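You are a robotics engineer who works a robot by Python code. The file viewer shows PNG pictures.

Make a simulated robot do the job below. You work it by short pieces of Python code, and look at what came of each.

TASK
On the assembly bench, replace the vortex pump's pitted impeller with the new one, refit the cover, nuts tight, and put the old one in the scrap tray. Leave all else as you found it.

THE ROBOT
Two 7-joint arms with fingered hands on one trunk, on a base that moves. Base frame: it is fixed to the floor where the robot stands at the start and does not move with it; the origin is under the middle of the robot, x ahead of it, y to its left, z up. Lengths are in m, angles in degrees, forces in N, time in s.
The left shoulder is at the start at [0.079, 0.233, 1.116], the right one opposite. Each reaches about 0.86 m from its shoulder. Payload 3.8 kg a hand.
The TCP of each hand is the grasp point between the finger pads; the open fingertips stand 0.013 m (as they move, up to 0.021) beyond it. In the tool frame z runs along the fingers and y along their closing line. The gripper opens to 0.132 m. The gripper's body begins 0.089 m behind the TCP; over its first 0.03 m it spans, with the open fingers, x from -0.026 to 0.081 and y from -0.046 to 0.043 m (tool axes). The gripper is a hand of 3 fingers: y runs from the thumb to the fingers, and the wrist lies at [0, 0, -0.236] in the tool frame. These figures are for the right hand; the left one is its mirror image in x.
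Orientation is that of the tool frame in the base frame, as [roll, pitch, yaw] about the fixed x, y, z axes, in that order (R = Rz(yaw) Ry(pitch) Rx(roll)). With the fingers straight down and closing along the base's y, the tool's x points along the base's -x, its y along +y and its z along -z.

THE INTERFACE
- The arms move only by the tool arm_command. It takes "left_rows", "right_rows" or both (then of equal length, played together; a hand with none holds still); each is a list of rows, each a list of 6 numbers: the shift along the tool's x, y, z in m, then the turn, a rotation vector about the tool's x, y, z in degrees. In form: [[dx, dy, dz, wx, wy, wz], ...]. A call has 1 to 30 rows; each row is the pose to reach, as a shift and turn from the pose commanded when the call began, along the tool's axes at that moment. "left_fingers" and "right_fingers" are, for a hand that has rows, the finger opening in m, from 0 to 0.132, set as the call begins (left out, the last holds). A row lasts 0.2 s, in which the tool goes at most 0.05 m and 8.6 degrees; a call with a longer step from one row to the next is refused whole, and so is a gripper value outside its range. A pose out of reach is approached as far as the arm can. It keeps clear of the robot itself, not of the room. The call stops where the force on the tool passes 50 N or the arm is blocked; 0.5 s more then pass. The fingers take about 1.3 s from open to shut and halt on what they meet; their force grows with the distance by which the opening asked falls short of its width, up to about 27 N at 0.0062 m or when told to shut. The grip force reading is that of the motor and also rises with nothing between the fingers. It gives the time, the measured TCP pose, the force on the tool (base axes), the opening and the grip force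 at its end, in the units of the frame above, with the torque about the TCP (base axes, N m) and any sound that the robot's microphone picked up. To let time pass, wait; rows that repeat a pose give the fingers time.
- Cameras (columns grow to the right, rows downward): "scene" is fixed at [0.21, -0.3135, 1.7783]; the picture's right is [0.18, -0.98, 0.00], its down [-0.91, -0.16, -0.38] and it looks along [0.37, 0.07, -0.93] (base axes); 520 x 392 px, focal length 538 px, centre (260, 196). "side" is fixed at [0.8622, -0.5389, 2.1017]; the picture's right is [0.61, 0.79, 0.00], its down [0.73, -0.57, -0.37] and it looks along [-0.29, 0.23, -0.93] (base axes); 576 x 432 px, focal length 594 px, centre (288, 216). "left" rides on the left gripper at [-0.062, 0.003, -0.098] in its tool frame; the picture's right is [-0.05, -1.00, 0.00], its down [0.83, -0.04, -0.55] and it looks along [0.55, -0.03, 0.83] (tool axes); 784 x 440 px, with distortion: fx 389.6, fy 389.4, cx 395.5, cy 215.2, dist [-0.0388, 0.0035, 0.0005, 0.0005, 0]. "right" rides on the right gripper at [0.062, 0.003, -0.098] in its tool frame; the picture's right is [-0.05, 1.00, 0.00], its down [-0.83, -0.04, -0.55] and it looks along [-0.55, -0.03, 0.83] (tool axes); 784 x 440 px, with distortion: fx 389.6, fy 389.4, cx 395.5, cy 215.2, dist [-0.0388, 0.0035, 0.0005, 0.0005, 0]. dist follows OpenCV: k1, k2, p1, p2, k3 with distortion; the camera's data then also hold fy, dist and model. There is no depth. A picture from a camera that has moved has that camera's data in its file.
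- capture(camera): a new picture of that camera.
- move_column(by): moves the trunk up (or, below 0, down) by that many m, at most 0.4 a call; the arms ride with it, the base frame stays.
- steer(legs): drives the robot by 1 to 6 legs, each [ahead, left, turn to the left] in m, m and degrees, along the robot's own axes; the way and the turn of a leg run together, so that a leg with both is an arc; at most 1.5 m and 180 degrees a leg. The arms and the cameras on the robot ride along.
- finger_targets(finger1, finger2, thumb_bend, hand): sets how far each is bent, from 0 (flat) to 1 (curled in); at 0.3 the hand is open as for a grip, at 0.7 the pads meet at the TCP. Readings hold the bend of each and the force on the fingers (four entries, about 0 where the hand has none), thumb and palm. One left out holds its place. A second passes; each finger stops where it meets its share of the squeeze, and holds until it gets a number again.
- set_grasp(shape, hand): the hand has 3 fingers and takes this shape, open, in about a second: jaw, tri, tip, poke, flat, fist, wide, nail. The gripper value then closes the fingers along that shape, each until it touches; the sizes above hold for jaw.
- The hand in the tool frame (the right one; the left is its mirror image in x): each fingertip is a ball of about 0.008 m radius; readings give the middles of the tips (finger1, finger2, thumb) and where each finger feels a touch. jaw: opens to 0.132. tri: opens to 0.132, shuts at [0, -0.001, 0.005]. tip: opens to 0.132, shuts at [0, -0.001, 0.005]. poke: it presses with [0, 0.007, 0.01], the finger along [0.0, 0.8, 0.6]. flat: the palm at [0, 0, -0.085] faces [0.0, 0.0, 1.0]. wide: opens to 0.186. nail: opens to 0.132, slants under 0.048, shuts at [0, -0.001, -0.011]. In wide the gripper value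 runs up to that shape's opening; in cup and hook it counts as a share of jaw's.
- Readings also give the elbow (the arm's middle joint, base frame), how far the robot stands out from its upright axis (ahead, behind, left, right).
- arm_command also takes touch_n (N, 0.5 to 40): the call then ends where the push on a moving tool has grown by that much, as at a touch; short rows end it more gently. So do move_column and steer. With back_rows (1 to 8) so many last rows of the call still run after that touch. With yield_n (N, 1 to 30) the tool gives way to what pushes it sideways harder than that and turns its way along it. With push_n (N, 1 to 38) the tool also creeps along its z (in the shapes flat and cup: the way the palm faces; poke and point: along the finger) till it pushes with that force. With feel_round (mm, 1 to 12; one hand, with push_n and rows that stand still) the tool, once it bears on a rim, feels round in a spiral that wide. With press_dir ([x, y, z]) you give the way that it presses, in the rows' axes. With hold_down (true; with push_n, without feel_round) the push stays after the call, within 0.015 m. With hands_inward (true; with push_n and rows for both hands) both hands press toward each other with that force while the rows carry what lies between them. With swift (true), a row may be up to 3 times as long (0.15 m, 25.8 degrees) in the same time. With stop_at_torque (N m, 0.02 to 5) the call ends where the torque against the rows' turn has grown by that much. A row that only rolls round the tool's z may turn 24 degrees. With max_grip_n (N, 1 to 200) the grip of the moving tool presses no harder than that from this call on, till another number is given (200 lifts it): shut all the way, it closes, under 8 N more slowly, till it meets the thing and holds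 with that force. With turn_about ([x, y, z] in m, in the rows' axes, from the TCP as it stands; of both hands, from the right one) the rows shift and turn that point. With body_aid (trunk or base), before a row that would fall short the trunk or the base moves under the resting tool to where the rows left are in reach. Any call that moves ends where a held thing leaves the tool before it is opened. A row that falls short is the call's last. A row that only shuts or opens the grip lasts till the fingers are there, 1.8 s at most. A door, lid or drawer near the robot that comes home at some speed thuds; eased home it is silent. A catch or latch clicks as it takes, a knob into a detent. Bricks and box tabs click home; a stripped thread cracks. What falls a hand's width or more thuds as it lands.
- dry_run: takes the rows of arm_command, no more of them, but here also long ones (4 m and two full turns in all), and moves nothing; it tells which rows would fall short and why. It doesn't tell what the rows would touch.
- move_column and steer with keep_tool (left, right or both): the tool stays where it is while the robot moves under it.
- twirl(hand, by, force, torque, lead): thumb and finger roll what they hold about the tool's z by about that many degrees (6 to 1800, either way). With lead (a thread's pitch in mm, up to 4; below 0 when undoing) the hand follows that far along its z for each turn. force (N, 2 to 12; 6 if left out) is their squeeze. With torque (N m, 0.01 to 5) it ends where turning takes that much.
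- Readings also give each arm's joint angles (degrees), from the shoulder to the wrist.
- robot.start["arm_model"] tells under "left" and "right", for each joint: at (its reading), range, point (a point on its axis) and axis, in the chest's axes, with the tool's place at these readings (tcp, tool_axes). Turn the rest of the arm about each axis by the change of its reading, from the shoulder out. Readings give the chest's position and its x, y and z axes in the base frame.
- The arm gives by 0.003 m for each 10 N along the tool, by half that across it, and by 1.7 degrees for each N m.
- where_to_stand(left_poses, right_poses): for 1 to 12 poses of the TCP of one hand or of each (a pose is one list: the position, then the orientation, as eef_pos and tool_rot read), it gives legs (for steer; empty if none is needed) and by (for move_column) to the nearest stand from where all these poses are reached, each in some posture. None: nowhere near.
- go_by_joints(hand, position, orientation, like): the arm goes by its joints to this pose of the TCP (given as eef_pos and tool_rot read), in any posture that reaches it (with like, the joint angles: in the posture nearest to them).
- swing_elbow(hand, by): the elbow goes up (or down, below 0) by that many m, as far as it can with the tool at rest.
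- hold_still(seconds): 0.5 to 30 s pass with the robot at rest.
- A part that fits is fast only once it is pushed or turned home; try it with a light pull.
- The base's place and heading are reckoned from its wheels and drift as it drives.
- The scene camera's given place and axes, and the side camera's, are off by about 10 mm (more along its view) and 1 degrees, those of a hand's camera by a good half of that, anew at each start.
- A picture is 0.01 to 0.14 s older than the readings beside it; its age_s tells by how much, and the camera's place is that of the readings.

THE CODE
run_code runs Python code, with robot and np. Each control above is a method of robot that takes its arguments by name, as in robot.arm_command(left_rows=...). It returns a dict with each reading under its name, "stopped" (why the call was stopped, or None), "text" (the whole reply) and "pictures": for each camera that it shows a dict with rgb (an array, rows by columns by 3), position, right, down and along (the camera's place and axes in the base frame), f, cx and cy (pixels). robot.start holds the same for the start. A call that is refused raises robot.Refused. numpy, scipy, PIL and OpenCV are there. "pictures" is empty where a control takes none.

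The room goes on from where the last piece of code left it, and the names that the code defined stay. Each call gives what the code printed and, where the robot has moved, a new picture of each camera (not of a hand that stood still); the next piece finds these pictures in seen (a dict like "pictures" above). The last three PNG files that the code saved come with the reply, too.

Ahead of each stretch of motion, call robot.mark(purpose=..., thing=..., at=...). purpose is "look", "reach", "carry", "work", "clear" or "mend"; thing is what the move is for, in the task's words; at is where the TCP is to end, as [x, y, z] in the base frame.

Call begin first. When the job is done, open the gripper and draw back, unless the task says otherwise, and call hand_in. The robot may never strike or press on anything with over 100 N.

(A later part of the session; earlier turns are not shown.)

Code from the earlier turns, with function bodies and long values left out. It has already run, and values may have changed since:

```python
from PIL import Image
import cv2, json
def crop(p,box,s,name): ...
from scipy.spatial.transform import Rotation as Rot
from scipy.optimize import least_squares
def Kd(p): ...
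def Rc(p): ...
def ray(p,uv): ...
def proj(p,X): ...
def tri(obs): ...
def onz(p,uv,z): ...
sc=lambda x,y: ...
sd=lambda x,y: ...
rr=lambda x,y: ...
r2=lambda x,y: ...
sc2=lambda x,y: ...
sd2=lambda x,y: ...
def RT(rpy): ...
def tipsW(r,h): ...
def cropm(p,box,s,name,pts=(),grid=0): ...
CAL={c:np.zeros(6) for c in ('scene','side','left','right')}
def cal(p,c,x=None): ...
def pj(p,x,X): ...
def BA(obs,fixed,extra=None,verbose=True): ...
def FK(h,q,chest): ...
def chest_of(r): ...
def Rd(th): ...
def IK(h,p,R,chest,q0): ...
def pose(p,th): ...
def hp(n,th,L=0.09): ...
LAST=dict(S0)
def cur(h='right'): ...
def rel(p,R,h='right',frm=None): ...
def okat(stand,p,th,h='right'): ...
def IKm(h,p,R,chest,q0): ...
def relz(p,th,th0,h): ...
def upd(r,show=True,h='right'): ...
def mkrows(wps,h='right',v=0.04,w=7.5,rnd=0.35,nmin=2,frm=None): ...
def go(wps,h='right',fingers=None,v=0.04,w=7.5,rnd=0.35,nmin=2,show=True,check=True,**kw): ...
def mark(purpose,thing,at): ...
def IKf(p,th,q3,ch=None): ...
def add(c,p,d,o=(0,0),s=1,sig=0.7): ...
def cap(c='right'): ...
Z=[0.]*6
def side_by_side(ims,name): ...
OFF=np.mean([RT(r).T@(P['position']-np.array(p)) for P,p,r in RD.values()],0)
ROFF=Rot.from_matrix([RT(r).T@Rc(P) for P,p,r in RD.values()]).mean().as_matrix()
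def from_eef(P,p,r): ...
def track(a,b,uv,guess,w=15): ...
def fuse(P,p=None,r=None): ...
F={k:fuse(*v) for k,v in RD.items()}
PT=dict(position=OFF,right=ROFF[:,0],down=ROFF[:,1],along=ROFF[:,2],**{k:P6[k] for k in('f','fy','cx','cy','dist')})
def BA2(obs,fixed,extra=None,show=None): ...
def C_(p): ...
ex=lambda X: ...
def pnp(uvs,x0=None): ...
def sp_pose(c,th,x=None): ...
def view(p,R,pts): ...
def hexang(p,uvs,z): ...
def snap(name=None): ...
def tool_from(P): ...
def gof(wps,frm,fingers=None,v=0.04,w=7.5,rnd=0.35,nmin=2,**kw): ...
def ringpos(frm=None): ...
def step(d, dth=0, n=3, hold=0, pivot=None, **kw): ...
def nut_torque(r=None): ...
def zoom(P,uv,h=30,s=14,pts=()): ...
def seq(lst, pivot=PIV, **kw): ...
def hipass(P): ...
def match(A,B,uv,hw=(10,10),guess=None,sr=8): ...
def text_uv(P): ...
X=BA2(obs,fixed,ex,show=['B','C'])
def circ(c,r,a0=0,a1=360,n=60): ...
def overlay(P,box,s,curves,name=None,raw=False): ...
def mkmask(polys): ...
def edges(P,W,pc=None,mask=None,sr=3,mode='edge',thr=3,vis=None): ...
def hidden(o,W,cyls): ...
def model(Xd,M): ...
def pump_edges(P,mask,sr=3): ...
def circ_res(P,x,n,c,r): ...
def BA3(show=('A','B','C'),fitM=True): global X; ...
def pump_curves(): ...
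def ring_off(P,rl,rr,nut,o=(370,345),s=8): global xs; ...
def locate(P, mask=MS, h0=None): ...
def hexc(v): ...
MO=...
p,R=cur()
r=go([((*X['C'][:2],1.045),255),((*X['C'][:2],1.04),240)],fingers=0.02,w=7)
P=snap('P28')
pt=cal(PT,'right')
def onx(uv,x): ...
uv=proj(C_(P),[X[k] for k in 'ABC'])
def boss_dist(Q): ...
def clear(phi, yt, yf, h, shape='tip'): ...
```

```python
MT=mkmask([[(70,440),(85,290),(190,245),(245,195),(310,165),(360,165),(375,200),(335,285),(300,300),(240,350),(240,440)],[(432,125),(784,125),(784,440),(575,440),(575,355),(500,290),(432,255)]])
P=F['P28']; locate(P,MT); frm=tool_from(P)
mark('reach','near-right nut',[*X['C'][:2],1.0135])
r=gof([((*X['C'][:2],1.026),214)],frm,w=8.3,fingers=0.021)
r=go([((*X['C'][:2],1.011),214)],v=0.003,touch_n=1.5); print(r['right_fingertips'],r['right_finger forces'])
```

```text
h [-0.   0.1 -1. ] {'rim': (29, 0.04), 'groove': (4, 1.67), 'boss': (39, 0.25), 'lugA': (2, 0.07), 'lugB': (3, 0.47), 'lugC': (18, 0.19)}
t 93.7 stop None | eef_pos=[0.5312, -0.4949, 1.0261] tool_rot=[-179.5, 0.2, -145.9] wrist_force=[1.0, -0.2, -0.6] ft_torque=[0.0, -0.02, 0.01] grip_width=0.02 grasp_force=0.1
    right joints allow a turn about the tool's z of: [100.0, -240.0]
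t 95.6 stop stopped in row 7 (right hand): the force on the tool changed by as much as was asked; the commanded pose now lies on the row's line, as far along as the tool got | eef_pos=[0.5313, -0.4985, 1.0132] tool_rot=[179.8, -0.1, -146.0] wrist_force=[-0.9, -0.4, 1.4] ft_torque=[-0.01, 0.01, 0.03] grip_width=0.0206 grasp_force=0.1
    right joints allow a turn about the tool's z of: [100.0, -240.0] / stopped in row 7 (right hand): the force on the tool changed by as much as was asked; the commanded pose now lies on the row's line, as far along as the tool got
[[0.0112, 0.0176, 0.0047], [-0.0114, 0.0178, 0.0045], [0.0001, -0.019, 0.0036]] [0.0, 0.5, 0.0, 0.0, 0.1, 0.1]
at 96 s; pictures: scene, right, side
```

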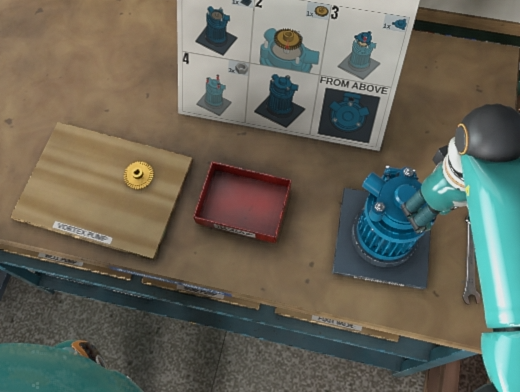

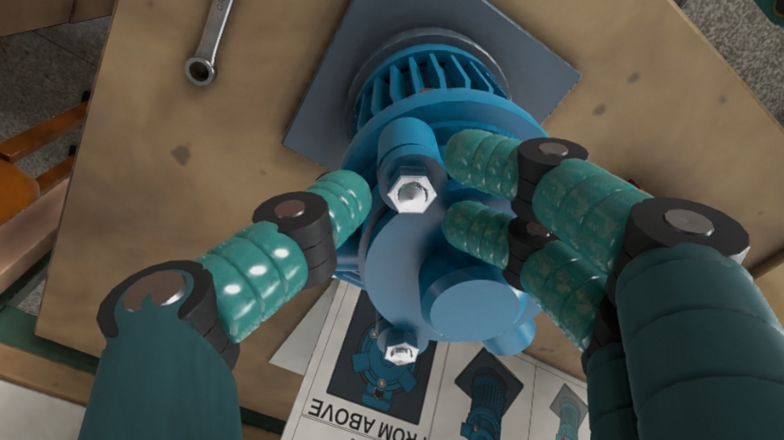

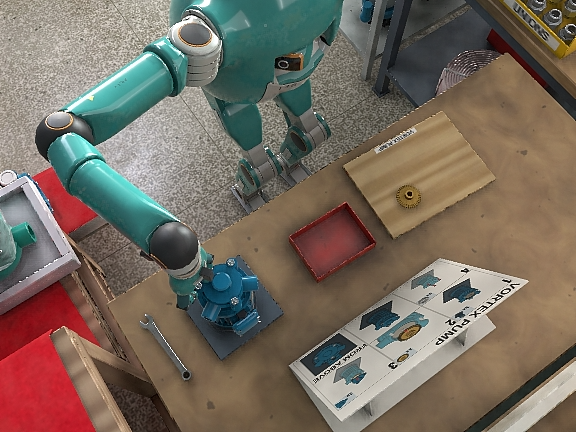

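```python
P=snap('P29'); locate(P,MT); frm=tool_from(P)
d=frm[1].T@(X['C']-frm[0]); print('nut in tool',d*1000, Rot.from_matrix(frm[1]).as_euler('xyz',degrees=True))
mark('work','near-right nut, undo',[*X['C'][:2],1.022])
s=[float(d[0]),float(d[1]-0.0005),-0.0007,0,0,0]
r=upd(robot.arm_command(right_rows=[s]))
r=upd(robot.arm_command(right_rows=[Z],right_fingers=0.0,max_grip_n=8)); print(r['right_fingertips'],r['right_finger forces'])
P30=snap('P30')
r=upd(robot.arm_command(right_rows=[[0,0,0,0,0,-a] for a in (18,42,66,82)],stop_at_torque=0.25)); print(r['right_fingertips'],r['right_finger forces'])
P31=snap('P31')
side_by_side([cropm(p,(320,120,520,290),4,None) for p in (P30,P31)],'a.png')
```

```text
h [-1.1  0.4 -0.3] {'rim': (35, 0.19), 'groove': (4, 2.07), 'boss': (30, 0.35), 'lugA': (15, 0.16), 'lugC': (16, 0.09)}
nut in tool [-1.2249  2.3247  7.0989] [ 179.676    -0.0966 -146.0489]
t 96.3 stop None | eef_pos=[0.5309, -0.4955, 1.0143] tool_rot=[179.7, 0.0, -145.8] wrist_force=[-0.3, -0.7, 0.5] ft_torque=[0.02, 0.02, 0.02] grip_width=0.019 grasp_force=0.0
    right joints allow a turn about the tool's z of: [100.0, -240.0]
t 97.8 stop None | eef_pos=[0.5317, -0.4965, 1.015] tool_rot=[179.9, 0.0, -145.9] wrist_force=[-0.1, -0.2, 3.2] ft_torque=[0.0, -0.01, -0.01] grip_width=0.0032 grasp_force=5.6
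    right joints allow a turn about the tool's z of: [100.0, -240.0]
[[0.0118, 0.0045, 0.0047], [-0.0125, 0.0038, 0.0043], [0.0002, -0.0097, 0.0028]] [1.1, 1.2, 0.0, 0.1, 2.7, 0.0]
t 99.1 stop None | eef_pos=[0.5314, -0.4956, 1.0154] tool_rot=[-179.9, 0.4, -64.3] wrist_force=[-0.5, -1.3, 4.5] ft_torque=[0.0, 0.0, -0.02] grip_width=0.0005 grasp_force=7.9
    right joints allow a turn about the tool's z of: [180.0, -160.0]
[[0.0126, 0.0036, 0.0044], [-0.0121, 0.0006, 0.004], [0.0004, -0.0064, 0.0015]] [3.5, 0.1, 0.1, 0.0, 5.7, 0.1]
at 99 s; pictures: scene, right, side, a.png
```

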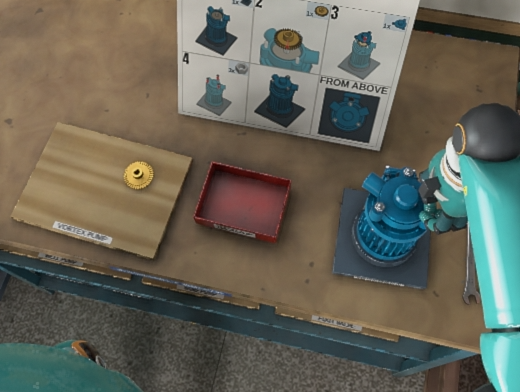

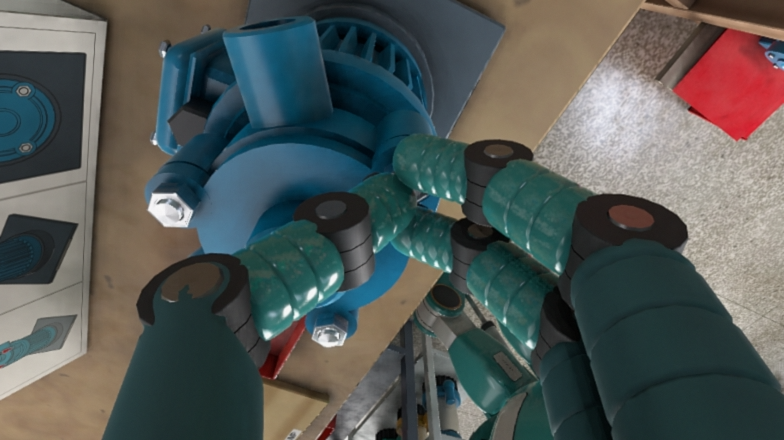

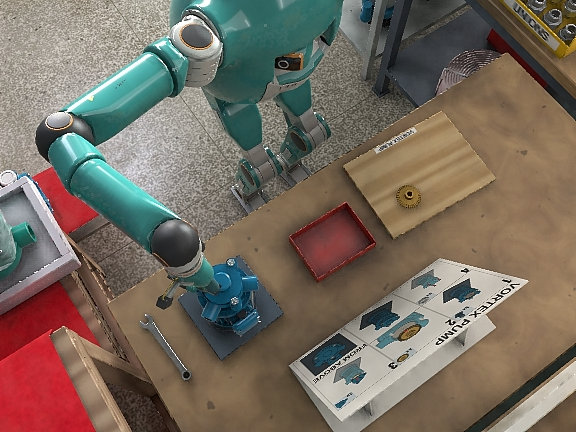

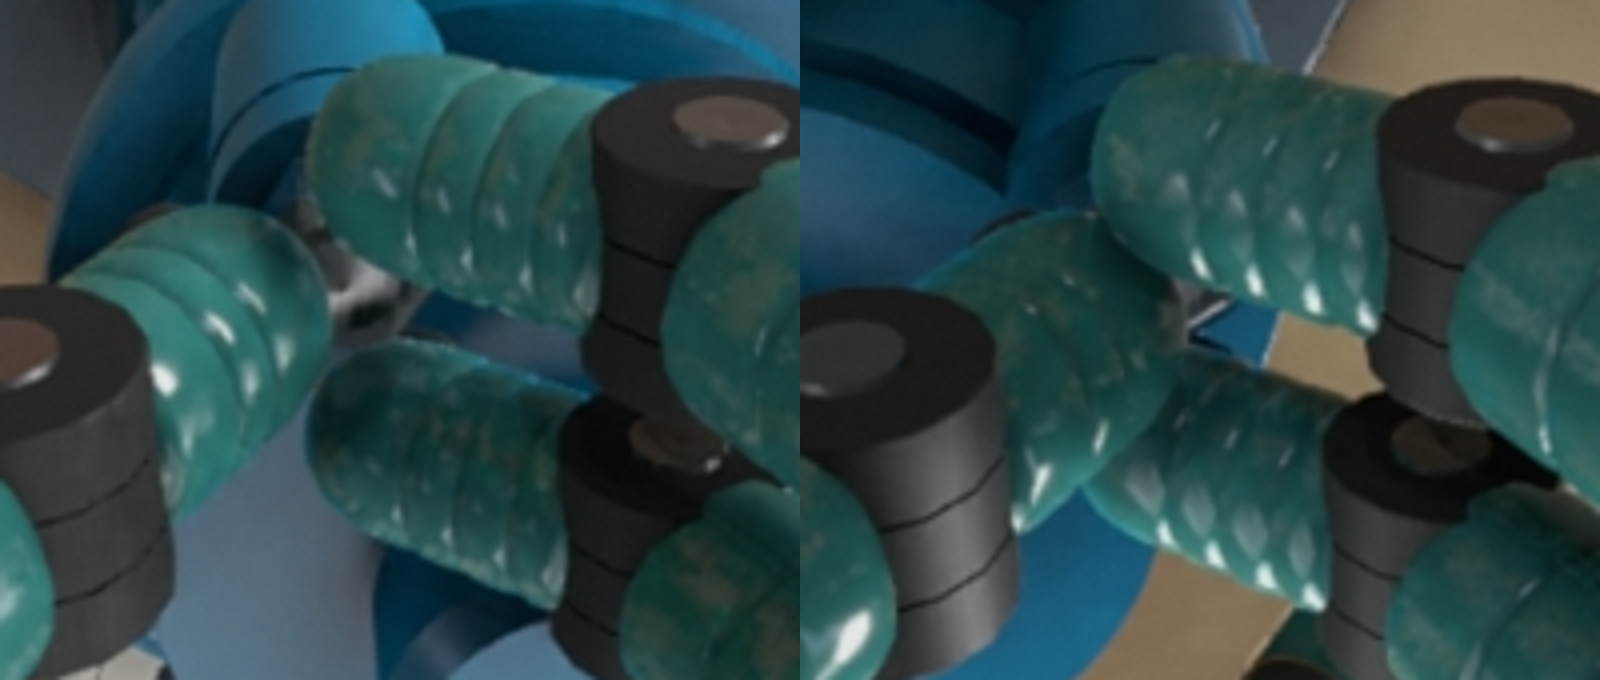

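```python
mark('mend','near-right nut, new grip with the nails',[*X['C'][:2],0.997])
r=upd(robot.arm_command(right_rows=[Z],right_fingers=0.02,max_grip_n=200))
p,R=cur()
r=go([(p+[0,0,0.015],R),((*X['C'][:2],1.045),262)],v=0.02,w=8.3)
r=upd(robot.set_grasp(shape='nail',hand='right'))
r=go([((*X['C'][:2],1.044),240),((*X['C'][:2],1.038),222),((*X['C'][:2],1.012),214)],fingers=0.02,v=0.012,w=5.5); print(r['right_fingertips'],r['right_bend'])
P=snap('P32'); locate(P,MO); frm=tool_from(P)
d=frm[1].T@(X['C']-frm[0]); print('nut in tool',d*1000, Rot.from_matrix(frm[1]).as_euler('xyz',degrees=True))
uv=proj(C_(P),[X[k] for k in 'ABC']); zoom(P,uv[2],h=34,s=12,pts=uv).save('a.png')
```

```text
t 100.4 stop None | eef_pos=[0.5313, -0.4956, 1.0155] tool_rot=[-179.9, 0.4, -64.2] wrist_force=[-0.5, 0.4, -0.7] ft_torque=[0.01, -0.01, -0.01] grip_width=0.0202 grasp_force=0.1
    right joints allow a turn about the tool's z of: [180.0, -160.0]
t 101.9 stop None | eef_pos=[0.5324, -0.4971, 1.0434] tool_rot=[-180.0, -0.2, -97.8] wrist_force=[0.3, -1.3, 0.0] ft_torque=[0.04, -0.03, 0.0] grip_width=0.0197 grasp_force=0.1
    right joints allow a turn about the tool's z of: [150.0, -190.0]
t 102.8 stop None | eef_pos=[0.5323, -0.4972, 1.0431] tool_rot=[-180.0, -0.2, -97.7] wrist_force=[0.1, -0.3, 0.2] ft_torque=[-0.01, 0.0, -0.01] grip_width=0.1314 grasp_force=0.2
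t 105.5 stop None | eef_pos=[0.5309, -0.497, 1.012] tool_rot=[-179.5, 0.2, -146.3] wrist_force=[-0.4, 0.2, 0.3] ft_torque=[0.0, 0.01, 0.0] grip_width=0.0188 grasp_force=0.1
    right joints allow a turn about the tool's z of: [100.0, -240.0]
[[0.0116, 0.0151, -0.0121], [-0.0114, 0.0152, -0.0122], [-0.0004, -0.0168, -0.014]] [0.72, 0.71, 0.54]
h [-0.9 -0.3 -0.7] {'rim': (34, 0.23), 'groove': (3, 2.27), 'boss': (27, 0.37), 'lugA': (15, 0.34), 'lugC': (23, 0.21)}
nut in tool [-0.6511  0.9811  5.9788] [-179.9093    0.1724 -146.6617]
origin 376 163 scale 12
at 105 s; pictures: scene, right, side, a.png
```

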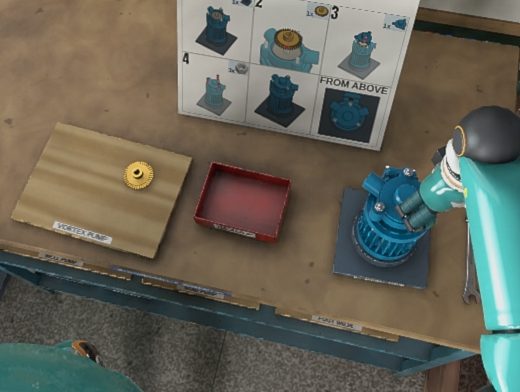

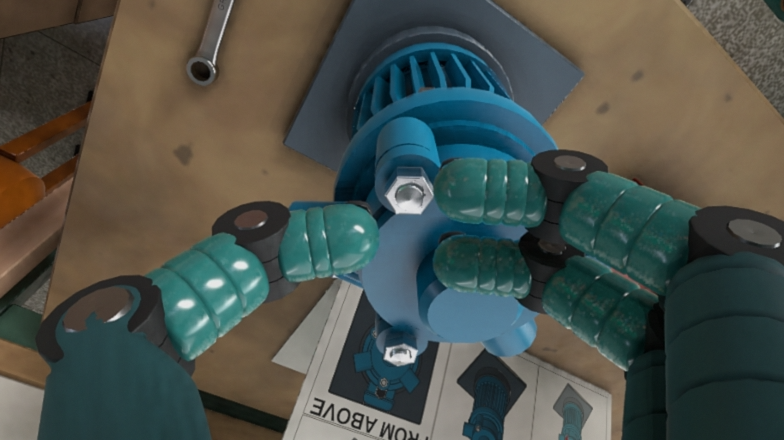

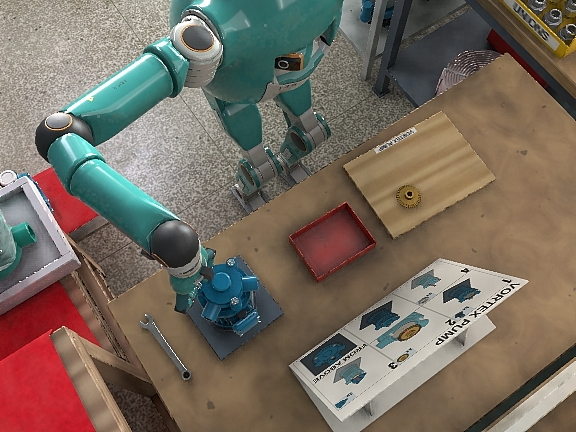

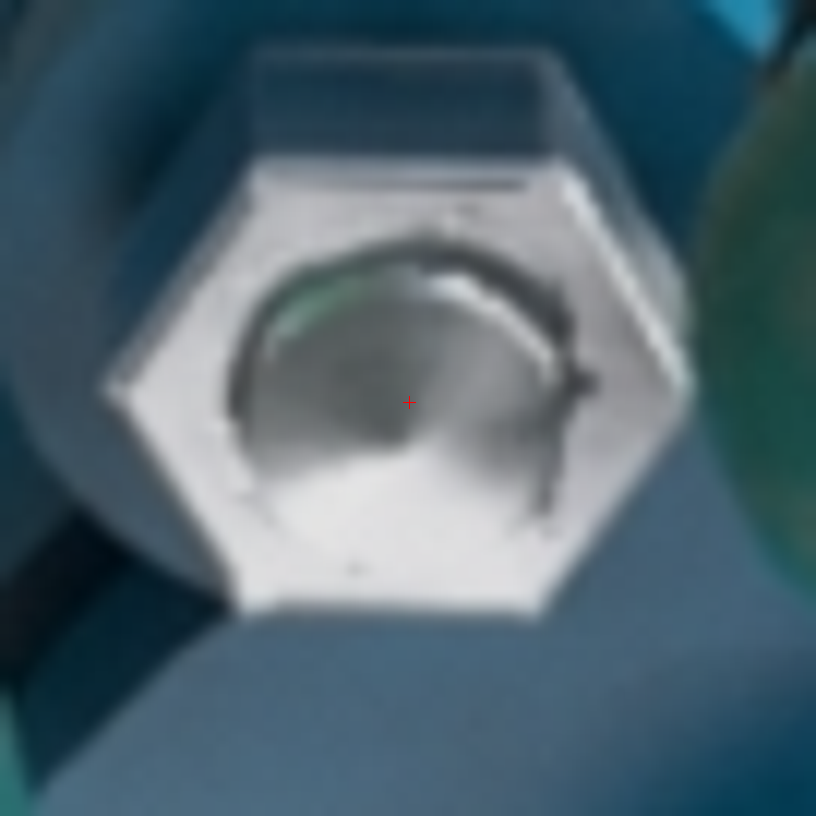

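```python
P=F['P32']; nut=onz(C_(P),(376+398/12,163+388/12),1.007); print(nut,frm[1].T@(nut-frm[0]))
TILT=Rot.from_euler('x',-3,degrees=True).as_matrix()
GP=np.array([0,0.0005,-0.012])    # middle of the nail pinch in the tool frame
def gp_pose(c,th): R=Rd(th)@TILT; return np.array(c)-R@GP,R
mark('reach','near-right nut',[*X['C'][:2],0.996])
r=gof([gp_pose([*nut[:2],1.018],214),gp_pose([*nut[:2],1.0065],214)],frm,v=0.003,w=2,touch_n=1.5); print(r['right_fingertips'],r['right_finger forces'])
print(tipsW(LAST,'right'))
mark('work','near-right nut, undo',[*X['C'][:2],1.003])
r=upd(robot.arm_command(right_rows=[Z],right_fingers=0.0,max_grip_n=8)); print(r['right_fingertips'],r['right_finger forces']); print(tipsW(LAST,'right'))
P=snap('P33'); cropm(P,(320,120,520,290),6,'a.png')
```

```text
[ 0.5308 -0.4979  1.007 ] [0.     0.0007 0.0056]
t 107.9 stop stopped in row 8 (right hand): the force on the tool changed by as much as was asked; the commanded pose now lies on the row's line, as far along as the tool got | eef_pos=[0.5298, -0.497, 0.9946] tool_rot=[177.1, -0.1, -145.8] wrist_force=[0.4, -0.9, 0.7] ft_torque=[-0.02, 0.02, -0.03] grip_width=0.0199 grasp_force=0.1
    right joints allow a turn about the tool's z of: [100.0, -240.0] / stopped in row 8 (right hand): the force on the tool changed by as much as was asked; the commanded pose now lies on the row's line, as far along as the tool got
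[[0.0119, 0.0183, -0.011], [-0.0115, 0.0181, -0.0101], [-0.0001, -0.019, -0.012]] [0.0, 1.2, 0.0, 0.1, 0.1, 0.0]
[[ 0.51   -0.489   1.0065]
 [ 0.5295 -0.476   1.0056]
 [ 0.5409 -0.5131  1.0056]]
t 108.8 stop None | eef_pos=[0.5295, -0.497, 0.9945] tool_rot=[177.1, -0.1, -145.8] wrist_force=[-0.9, -0.2, 0.5] ft_torque=[0.02, -0.06, -0.01] grip_width=0.0108 grasp_force=6.9
    right joints allow a turn about the tool's z of: [100.0, -240.0]
[[0.0117, 0.009, -0.0095], [-0.0122, 0.0142, -0.0113], [0.0001, -0.0183, -0.0121]] [0.9, 0.4, 0.0, 0.0, 0.0, 0.1]
[[ 0.5151 -0.4965  1.0045]
 [ 0.532  -0.4789  1.0065]
 [ 0.5401 -0.5127  1.0057]]
at 109 s; pictures: scene, right, side, a.png
```

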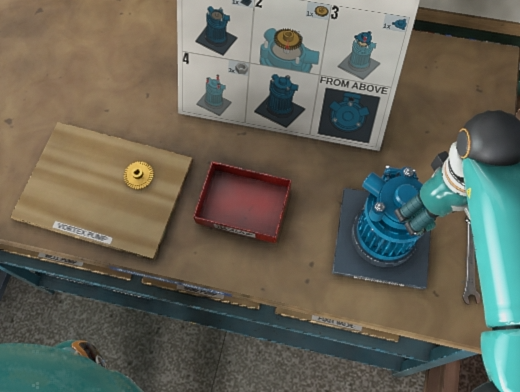

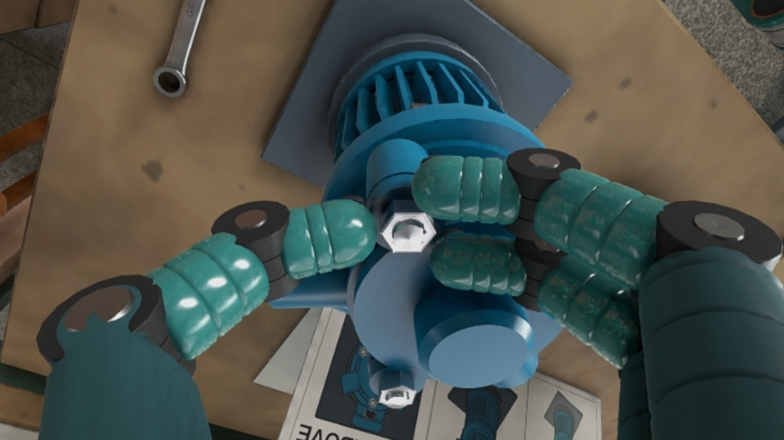

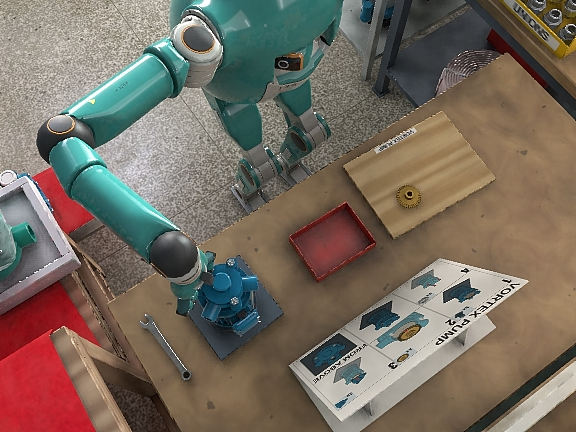

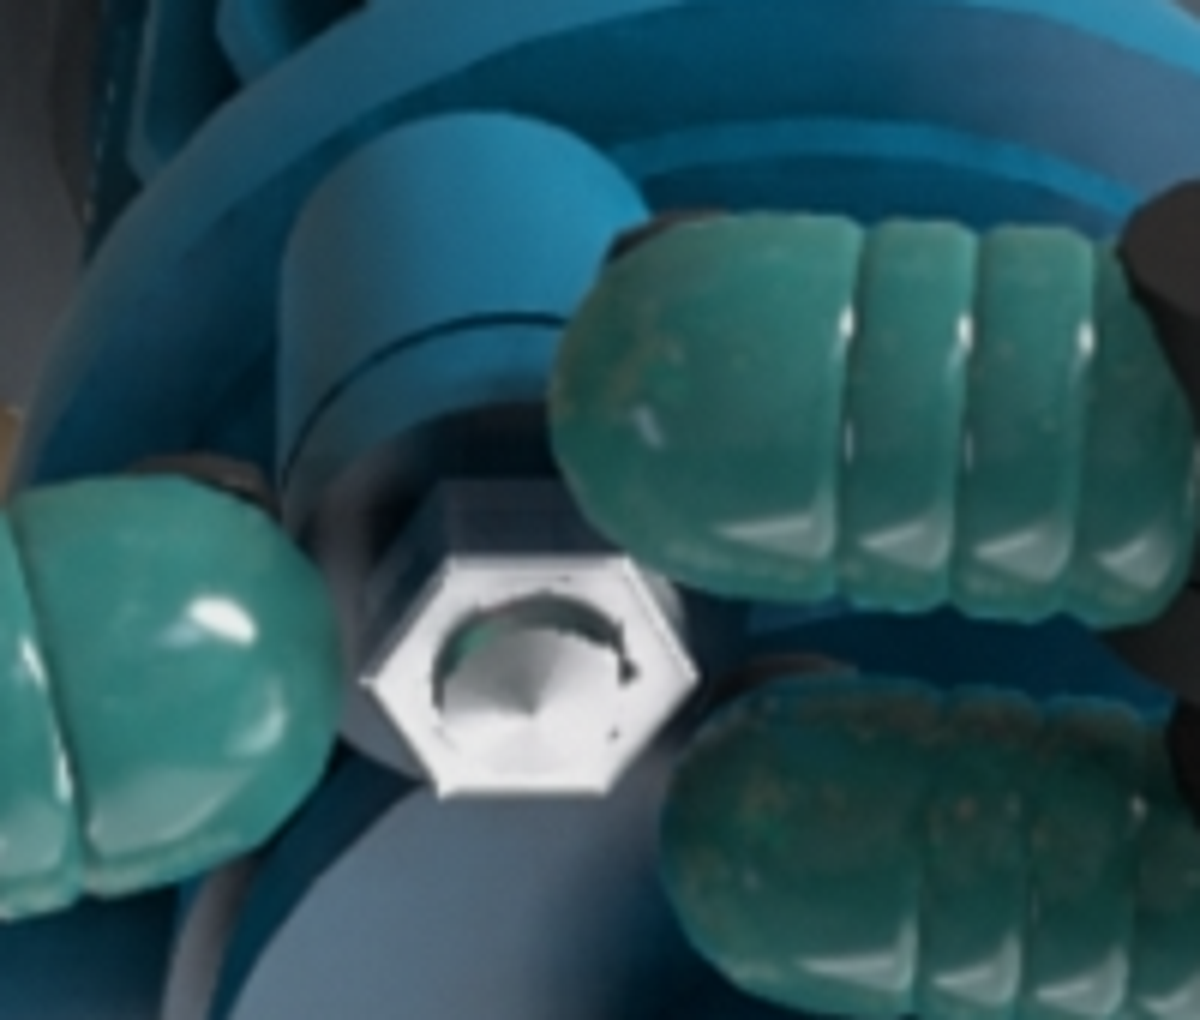

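```python
r=upd(robot.arm_command(right_rows=[[0,0,-0.0006,0,0,0]]*4)); print(r['right_fingertips'],r['right_finger forces']); print(tipsW(LAST,'right'))
P=snap('P34'); cropm(P,(320,120,520,290),6,'a.png')
```

```text
t 109.9 stop None | eef_pos=[0.5296, -0.4974, 0.9947] tool_rot=[177.2, -0.1, -145.8] wrist_force=[-0.5, -1.3, 1.5] ft_torque=[0.02, -0.04, 0.01] grip_width=0.0078 grasp_force=6.8
    right joints allow a turn about the tool's z of: [100.0, -240.0]
[[0.012, 0.0087, -0.0106], [-0.0119, 0.0092, -0.0112], [0.0, -0.0167, -0.0119]] [4.4, 2.2, 0.0, 0.1, 5.7, 0.1]
[[ 0.5151 -0.4974  1.0057]
 [ 0.5346 -0.4836  1.0063]
 [ 0.5393 -0.5117  1.0058]]
at 110 s; pictures: scene, side, a.png
```

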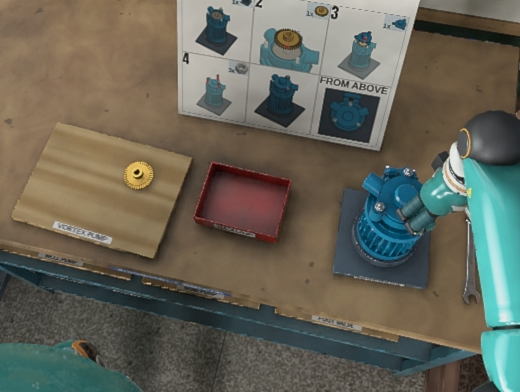

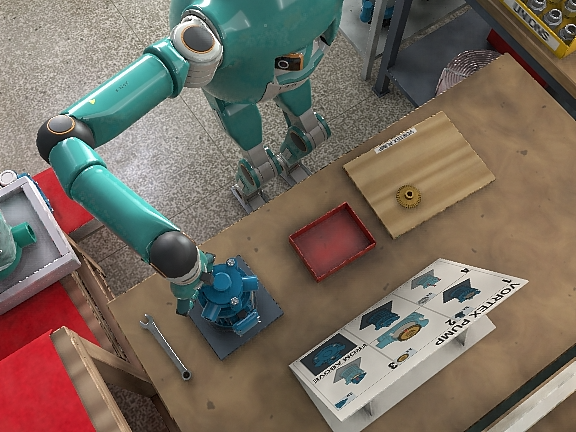

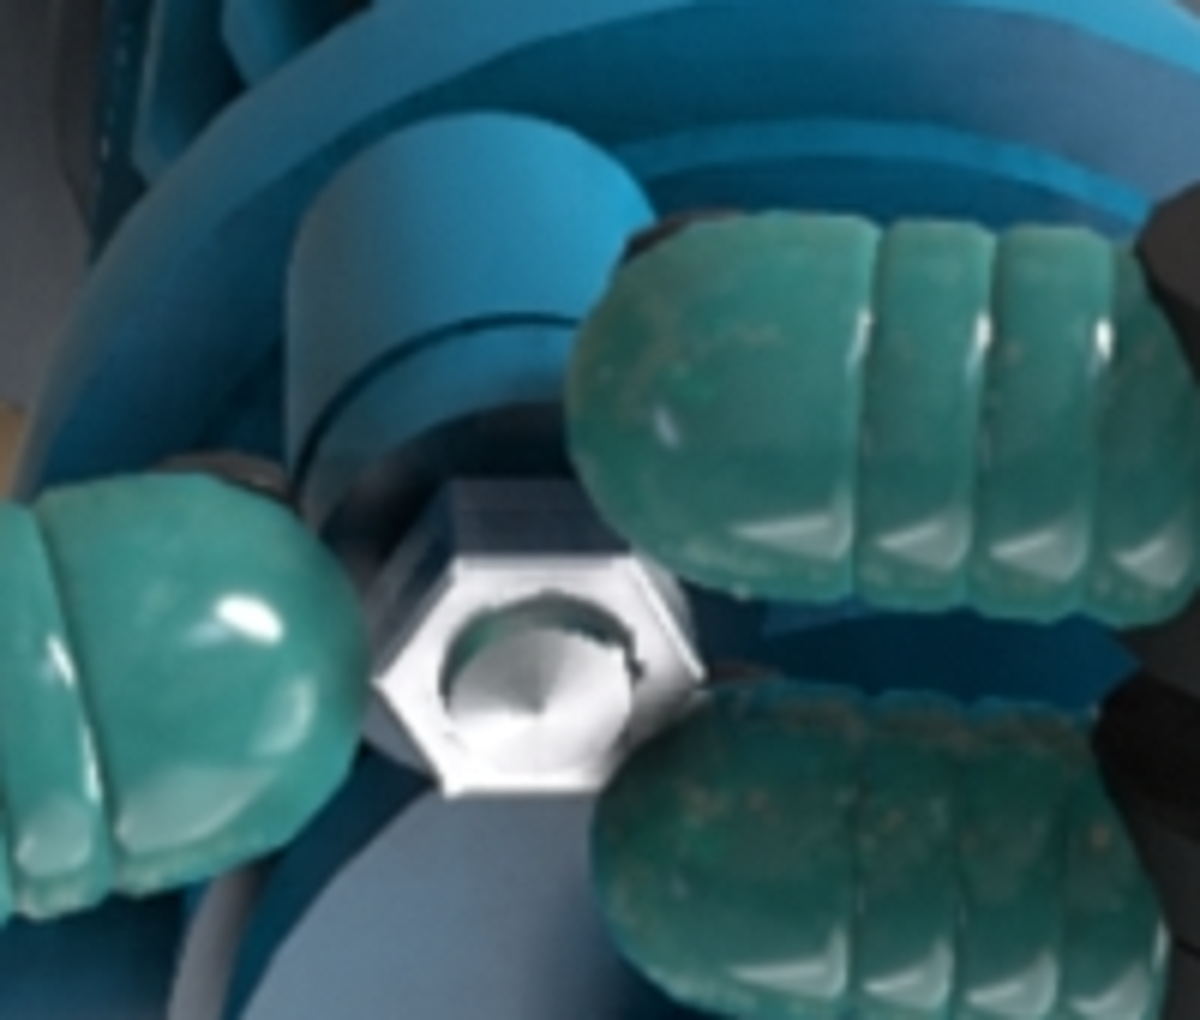

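```python
UP=TILT.T@np.array([0,0,-1.])    # world up in the tilted tool's axes
def turn_rows(a,dz=0,n=None,first=None):
    n=n or int(np.ceil(abs(a)/21)); f=np.linspace(0,1,n+1)[1:]; rows=[]
    for t in f:
        rv=UP*a*t; rows.append([*map(float,GP+UP*dz*t-Rot.from_rotvec(rv,degrees=True).apply(GP)),*map(float,rv)])
    return rows
r=upd(robot.arm_command(right_rows=turn_rows(75,0.0005),swift=True)); print(r['right_fingertips'],r['right_finger forces'])
Pa=snap()
r=upd(robot.arm_command(right_rows=[Z],right_fingers=0.019)); print(r['right_fingertips'],r['right_finger forces'])
P=snap('P35'); side_by_side([cropm(p,(340,160,480,290),6,None) for p in (Pa,P)],'a.png')
```

```text
t 111.2 stop None | eef_pos=[0.5315, -0.4962, 0.997] tool_rot=[176.5, 0.1, -70.3] wrist_force=[3.4, -1.0, 2.4] ft_torque=[-0.02, 0.03, -0.01] grip_width=0.0028 grasp_force=7.2
    right joints allow a turn about the tool's z of: [170.0, -160.0]
[[0.0119, 0.0045, -0.0119], [-0.0114, 0.0066, -0.0121], [0.0001, -0.0117, -0.0132]] [3.9, 4.0, 0.0, 0.0, 7.0, 0.1]
t 112.7 stop None | eef_pos=[0.5292, -0.4982, 0.9965] tool_rot=[176.7, 0.0, -70.6] wrist_force=[-0.3, 0.1, 3.7] ft_torque=[0.01, -0.09, 0.01] grip_width=0.0208 grasp_force=0.1
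    right joints allow a turn about the tool's z of: [170.0, -160.0]
[[0.0116, 0.0169, -0.0114], [-0.0127, 0.0172, -0.0106], [0.0, -0.0225, -0.0133]] [0.0, 0.0, 0.0, 0.1, 3.5, 0.0]
at 113 s; pictures: scene, right, side, a.png
```

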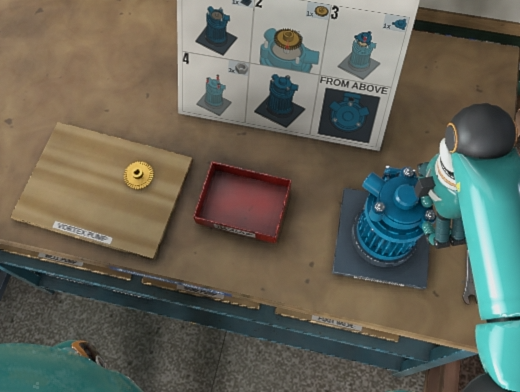

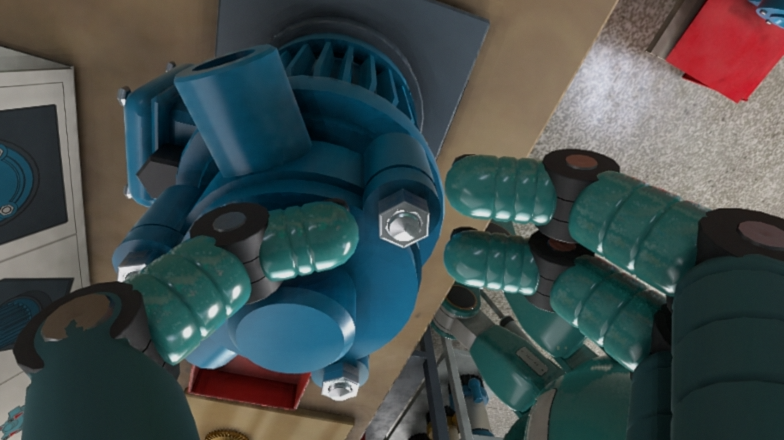

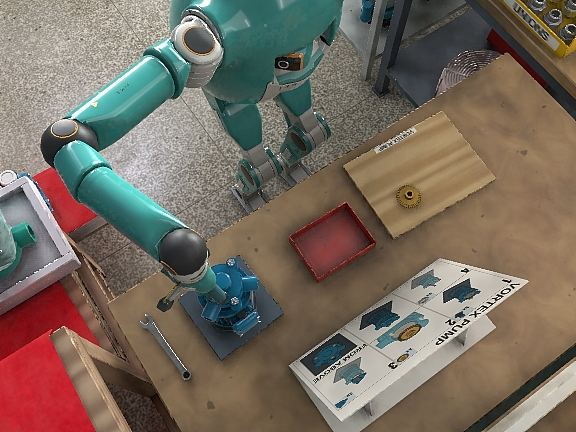

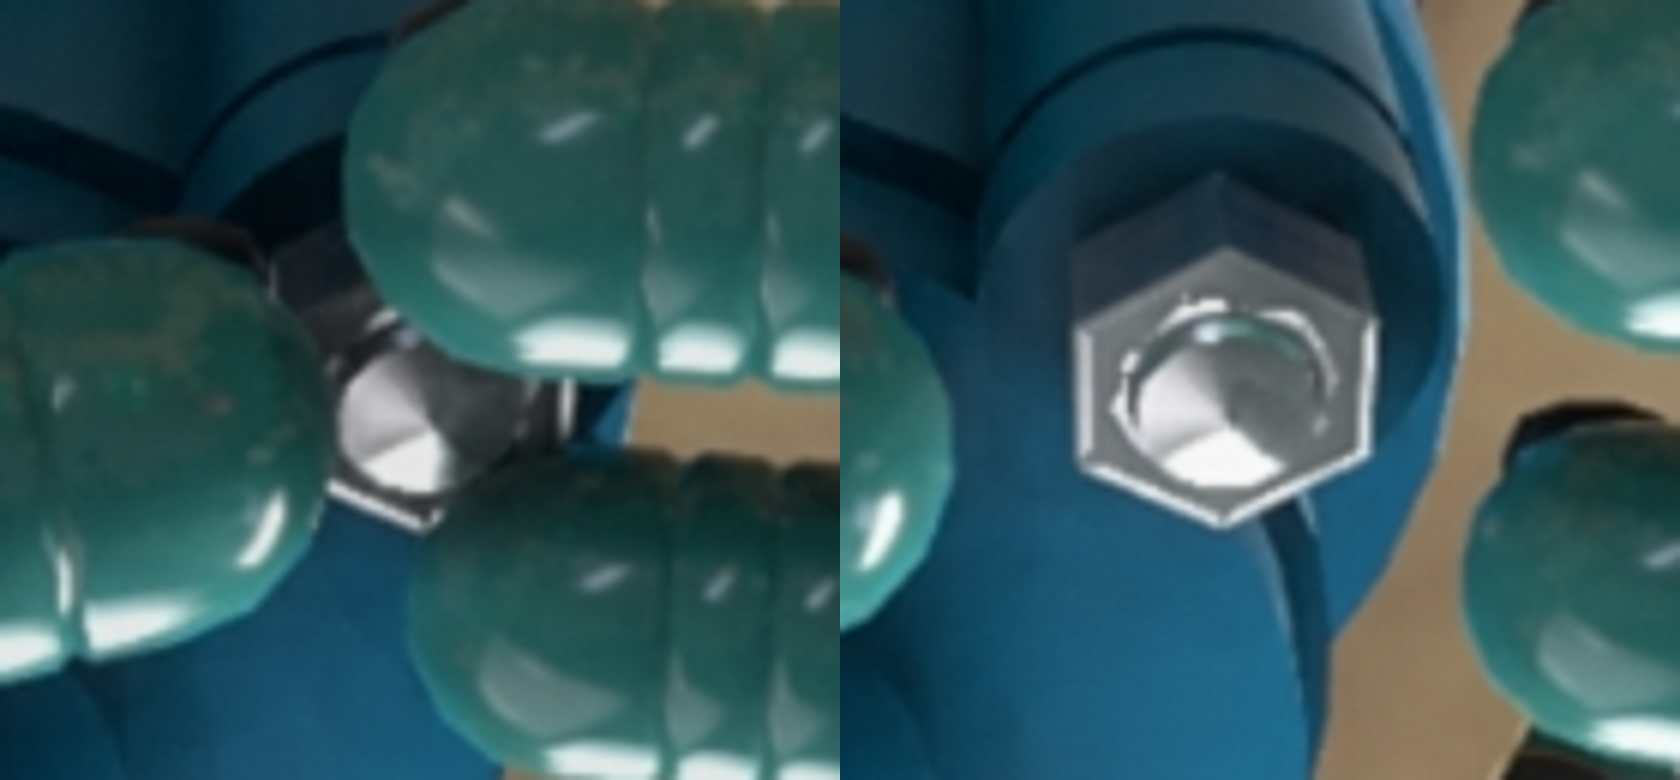

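```python
TP=[(F['P2'],[[0.012,0.074,0.005],[-0.012,0.074,0.005],[0,-0.075,0.004]],'open'),
 (F['P3b'],[[0.0118,0.0195,-0.0103],[-0.0121,0.019,-0.0111],[-0.0003,-0.0219,-0.0131]],'nail'),
 (F['P4'],[[0.0121,0.0204,-0.011],[-0.0118,0.02,-0.0112],[0.0,-0.0214,-0.0119]],'nail'),
 (F['P25'],[[0.0121,0.0215,-0.0108],[-0.0118,0.0201,-0.011],[-0.0001,-0.0221,-0.012]],'nail'),
 (F['P24'],[[0.0116,0.0061,-0.0109],[-0.0121,0.0067,-0.0117],[0.0004,-0.051,-0.0035]],'nail'),
 (F['P29'],[[0.0112,0.0176,0.0047],[-0.0114,0.0178,0.0045],[0.0001,-0.019,0.0036]],'tip'),
 (F['P35'],[[0.0116,0.0169,-0.0114],[-0.0127,0.0172,-0.0106],[0.0,-0.0225,-0.0133]],'nail'),
 (F['P34'],[[0.012,0.0087,-0.0106],[-0.0119,0.0092,-0.0112],[0.0,-0.0167,-0.0119]],'nail')]
def sil(c,r,a0,a1,n=30):
    pt=cal(PT,'right'); d=np.array(c)-pt['position']; L=np.linalg.norm(d); d/=L; e1=pt['right']-d*(pt['right']@d); e1/=np.linalg.norm(e1); e2=np.cross(d,e1)
    a=np.radians(np.linspace(a0,a1,n)); return np.array(c)-d*r*r/L+r*np.sqrt(1-r*r/L/L)*(np.cos(a)[:,None]*e1+np.sin(a)[:,None]*e2)
ims=[]; K,dist=Kd(PT); SPH=[]
for P,tips,kind in TP:
    pts=[]
    for j,c in enumerate(tips):
        arcs={'nail':[(100,200),(-25,70)],'tip':[(140,260),(-70,20)],'open':[(175,300),(-110,0)]}[kind][j==2]
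        e=edges(P,sil(c,0.008 if j<2 else 0.0086,*arcs),pc=cal(PT,'right'),sr=5,thr=4); pts.append(e)
        if len(e)<10: continue
        n=np.c_[cv2.undistortPoints(e.reshape(-1,1,2),K,dist).reshape(-1,2),np.ones(len(e))]; n/=np.linalg.norm(n,axis=1)[:,None]
        SPH.append((np.array(c),j,n,kind))
    ims.append(cropm(P,(110,100,700,310),1.3,None,np.vstack(pts)))
Image.fromarray(np.vstack([np.hstack([np.array(i) for i in ims[k:k+2]]) for k in range(0,8,2)])).save('a.png')
def sph_res(x,rad,dn):
    Rm=ROFF@Rot.from_rotvec(x[3:]).as_matrix(); o=OFF+ROFF@x[:3]; r=[]
    for (c,j,n,kind),e in zip(SPH,dn):
        c=np.array([[0.012,-0.012,0][j],c[1]+e[0],c[2]+e[1]]); v=n@Rm.T
        r.append((np.linalg.norm(np.cross(c-o,v),axis=1)-rad[int(j==2)])/0.0003)
    return np.concatenate(r)
x0=CAL['right'].copy()
s=least_squares(lambda z:np.r_[sph_res(z[:6],z[6:8],z[8:].reshape(-1,2)),z[8:]/0.0005,(z[3:6]-x0[3:])/np.radians(0.1)],np.r_[x0,0.008,0.0086,np.zeros(2*len(SPH))],x_scale=0.001,loss='soft_l1')
print(x0[:3]*1000,'->',s.x[:3]*1000,np.degrees(s.x[3:6]),'radii',s.x[6:8]*1000); print(np.round(s.x[8:].reshape(-1,2).T*1000,1)); print('shift in tool axes',ROFF@(s.x[:3]-x0[:3])*1000)
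```

```text
[-4.8246  0.1075  1.5356] -> [-4.7739  0.2191  2.1603] [-0.1377  0.4806  0.0936] radii [7.7395 9.0673]
[[-0.2  0.7 -0.2 -0.9 -0.2 -0.2 -0.3  0.4  0.5 -0.9  0.2 -0.2 -0.3 -0.8  0.3  0.2  0.6 -0.5 -0.8  0.2  0.2  0.7  0.8  0.5]
 [-0.2  1.  -0.2 -1.5  0.1  0.5 -0.9  0.9  0.3 -0.7 -0.9  0.2 -0.5  0.5 -0.6 -0.6  0.9  0.8  0.6  0.3  0.8 -1.7 -0.3 -0.1]]
shift in tool axes [-0.4416  0.0268  0.4577]
at 113 s; pictures: a.png
```

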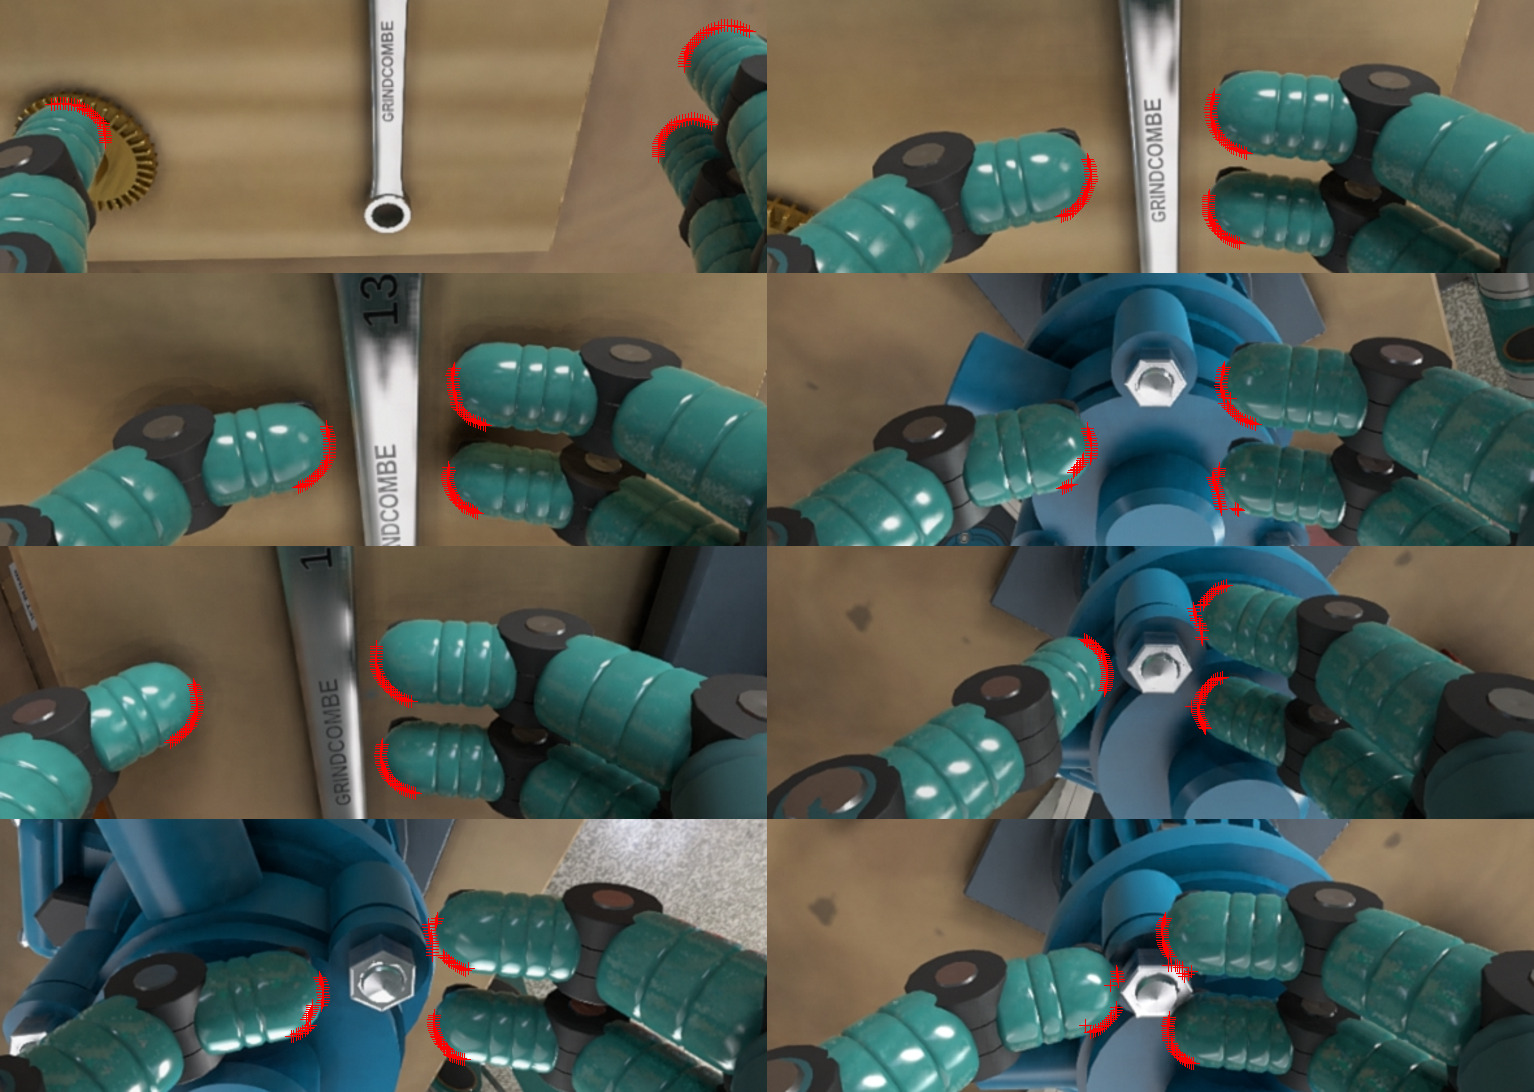

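```python
SPHX=s.x[:6].copy()
P=F['P35']; p,R=cur()
print('nut in tool',onx((340+(1226-840)/6,160+392/6),0)*1000)
Rl=Rd(289); r=upd(robot.arm_command(right_rows=[rel(p+R@GP+[0,0,-0.0003]-Rl@GP,Rl)],right_fingers=0.017))
r=upd(robot.arm_command(right_rows=[[0,0,0,0,0,a] for a in (18,40,60,73)])); print(r['right_fingertips'],r['right_finger forces'])
P=snap('P36')
r=upd(robot.arm_command(right_rows=[Z],right_fingers=0.0,max_grip_n=10)); print(r['right_fingertips'],r['right_finger forces'])
Pa=snap()
side_by_side([cropm(p,(340,160,480,290),6,None) for p in (P,Pa)],'a.png')
```

```text
nut in tool [ 0.     -1.1466 -9.7939]
t 113.4 stop None | eef_pos=[0.531, -0.4971, 0.9958] tool_rot=[-180.0, -0.1, -71.0] wrist_force=[0.1, 0.1, -0.5] ft_torque=[0.02, 0.02, -0.03] grip_width=0.0156 grasp_force=0.1
    right joints allow a turn about the tool's z of: [170.0, -160.0]
t 115.4 stop None | eef_pos=[0.5289, -0.4966, 0.9958] tool_rot=[-179.9, 0.4, -143.9] wrist_force=[1.1, 0.2, 0.7] ft_torque=[0.01, -0.03, 0.0] grip_width=0.0174 grasp_force=0.1
    right joints allow a turn about the tool's z of: [100.0, -240.0]
[[0.0118, 0.0159, -0.0111], [-0.0124, 0.0163, -0.0114], [0.0004, -0.0166, -0.0119]] [0.1, 0.7, 0.0, 0.0, 0.7, 0.0]
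t 116.3 stop None | eef_pos=[0.5297, -0.4965, 0.9955] tool_rot=[179.9, 0.3, -143.8] wrist_force=[-1.2, 1.0, 0.8] ft_torque=[-0.01, 0.01, 0.01] grip_width=0.0061 grasp_force=4.4
    right joints allow a turn about the tool's z of: [100.0, -240.0]
[[0.0122, 0.0083, -0.0098], [-0.0126, 0.0091, -0.0108], [-0.0005, -0.0157, -0.0127]] [1.5, 1.1, 0.1, 0.0, 0.7, 0.0]
at 116 s; pictures: scene, right, side, a.png
```

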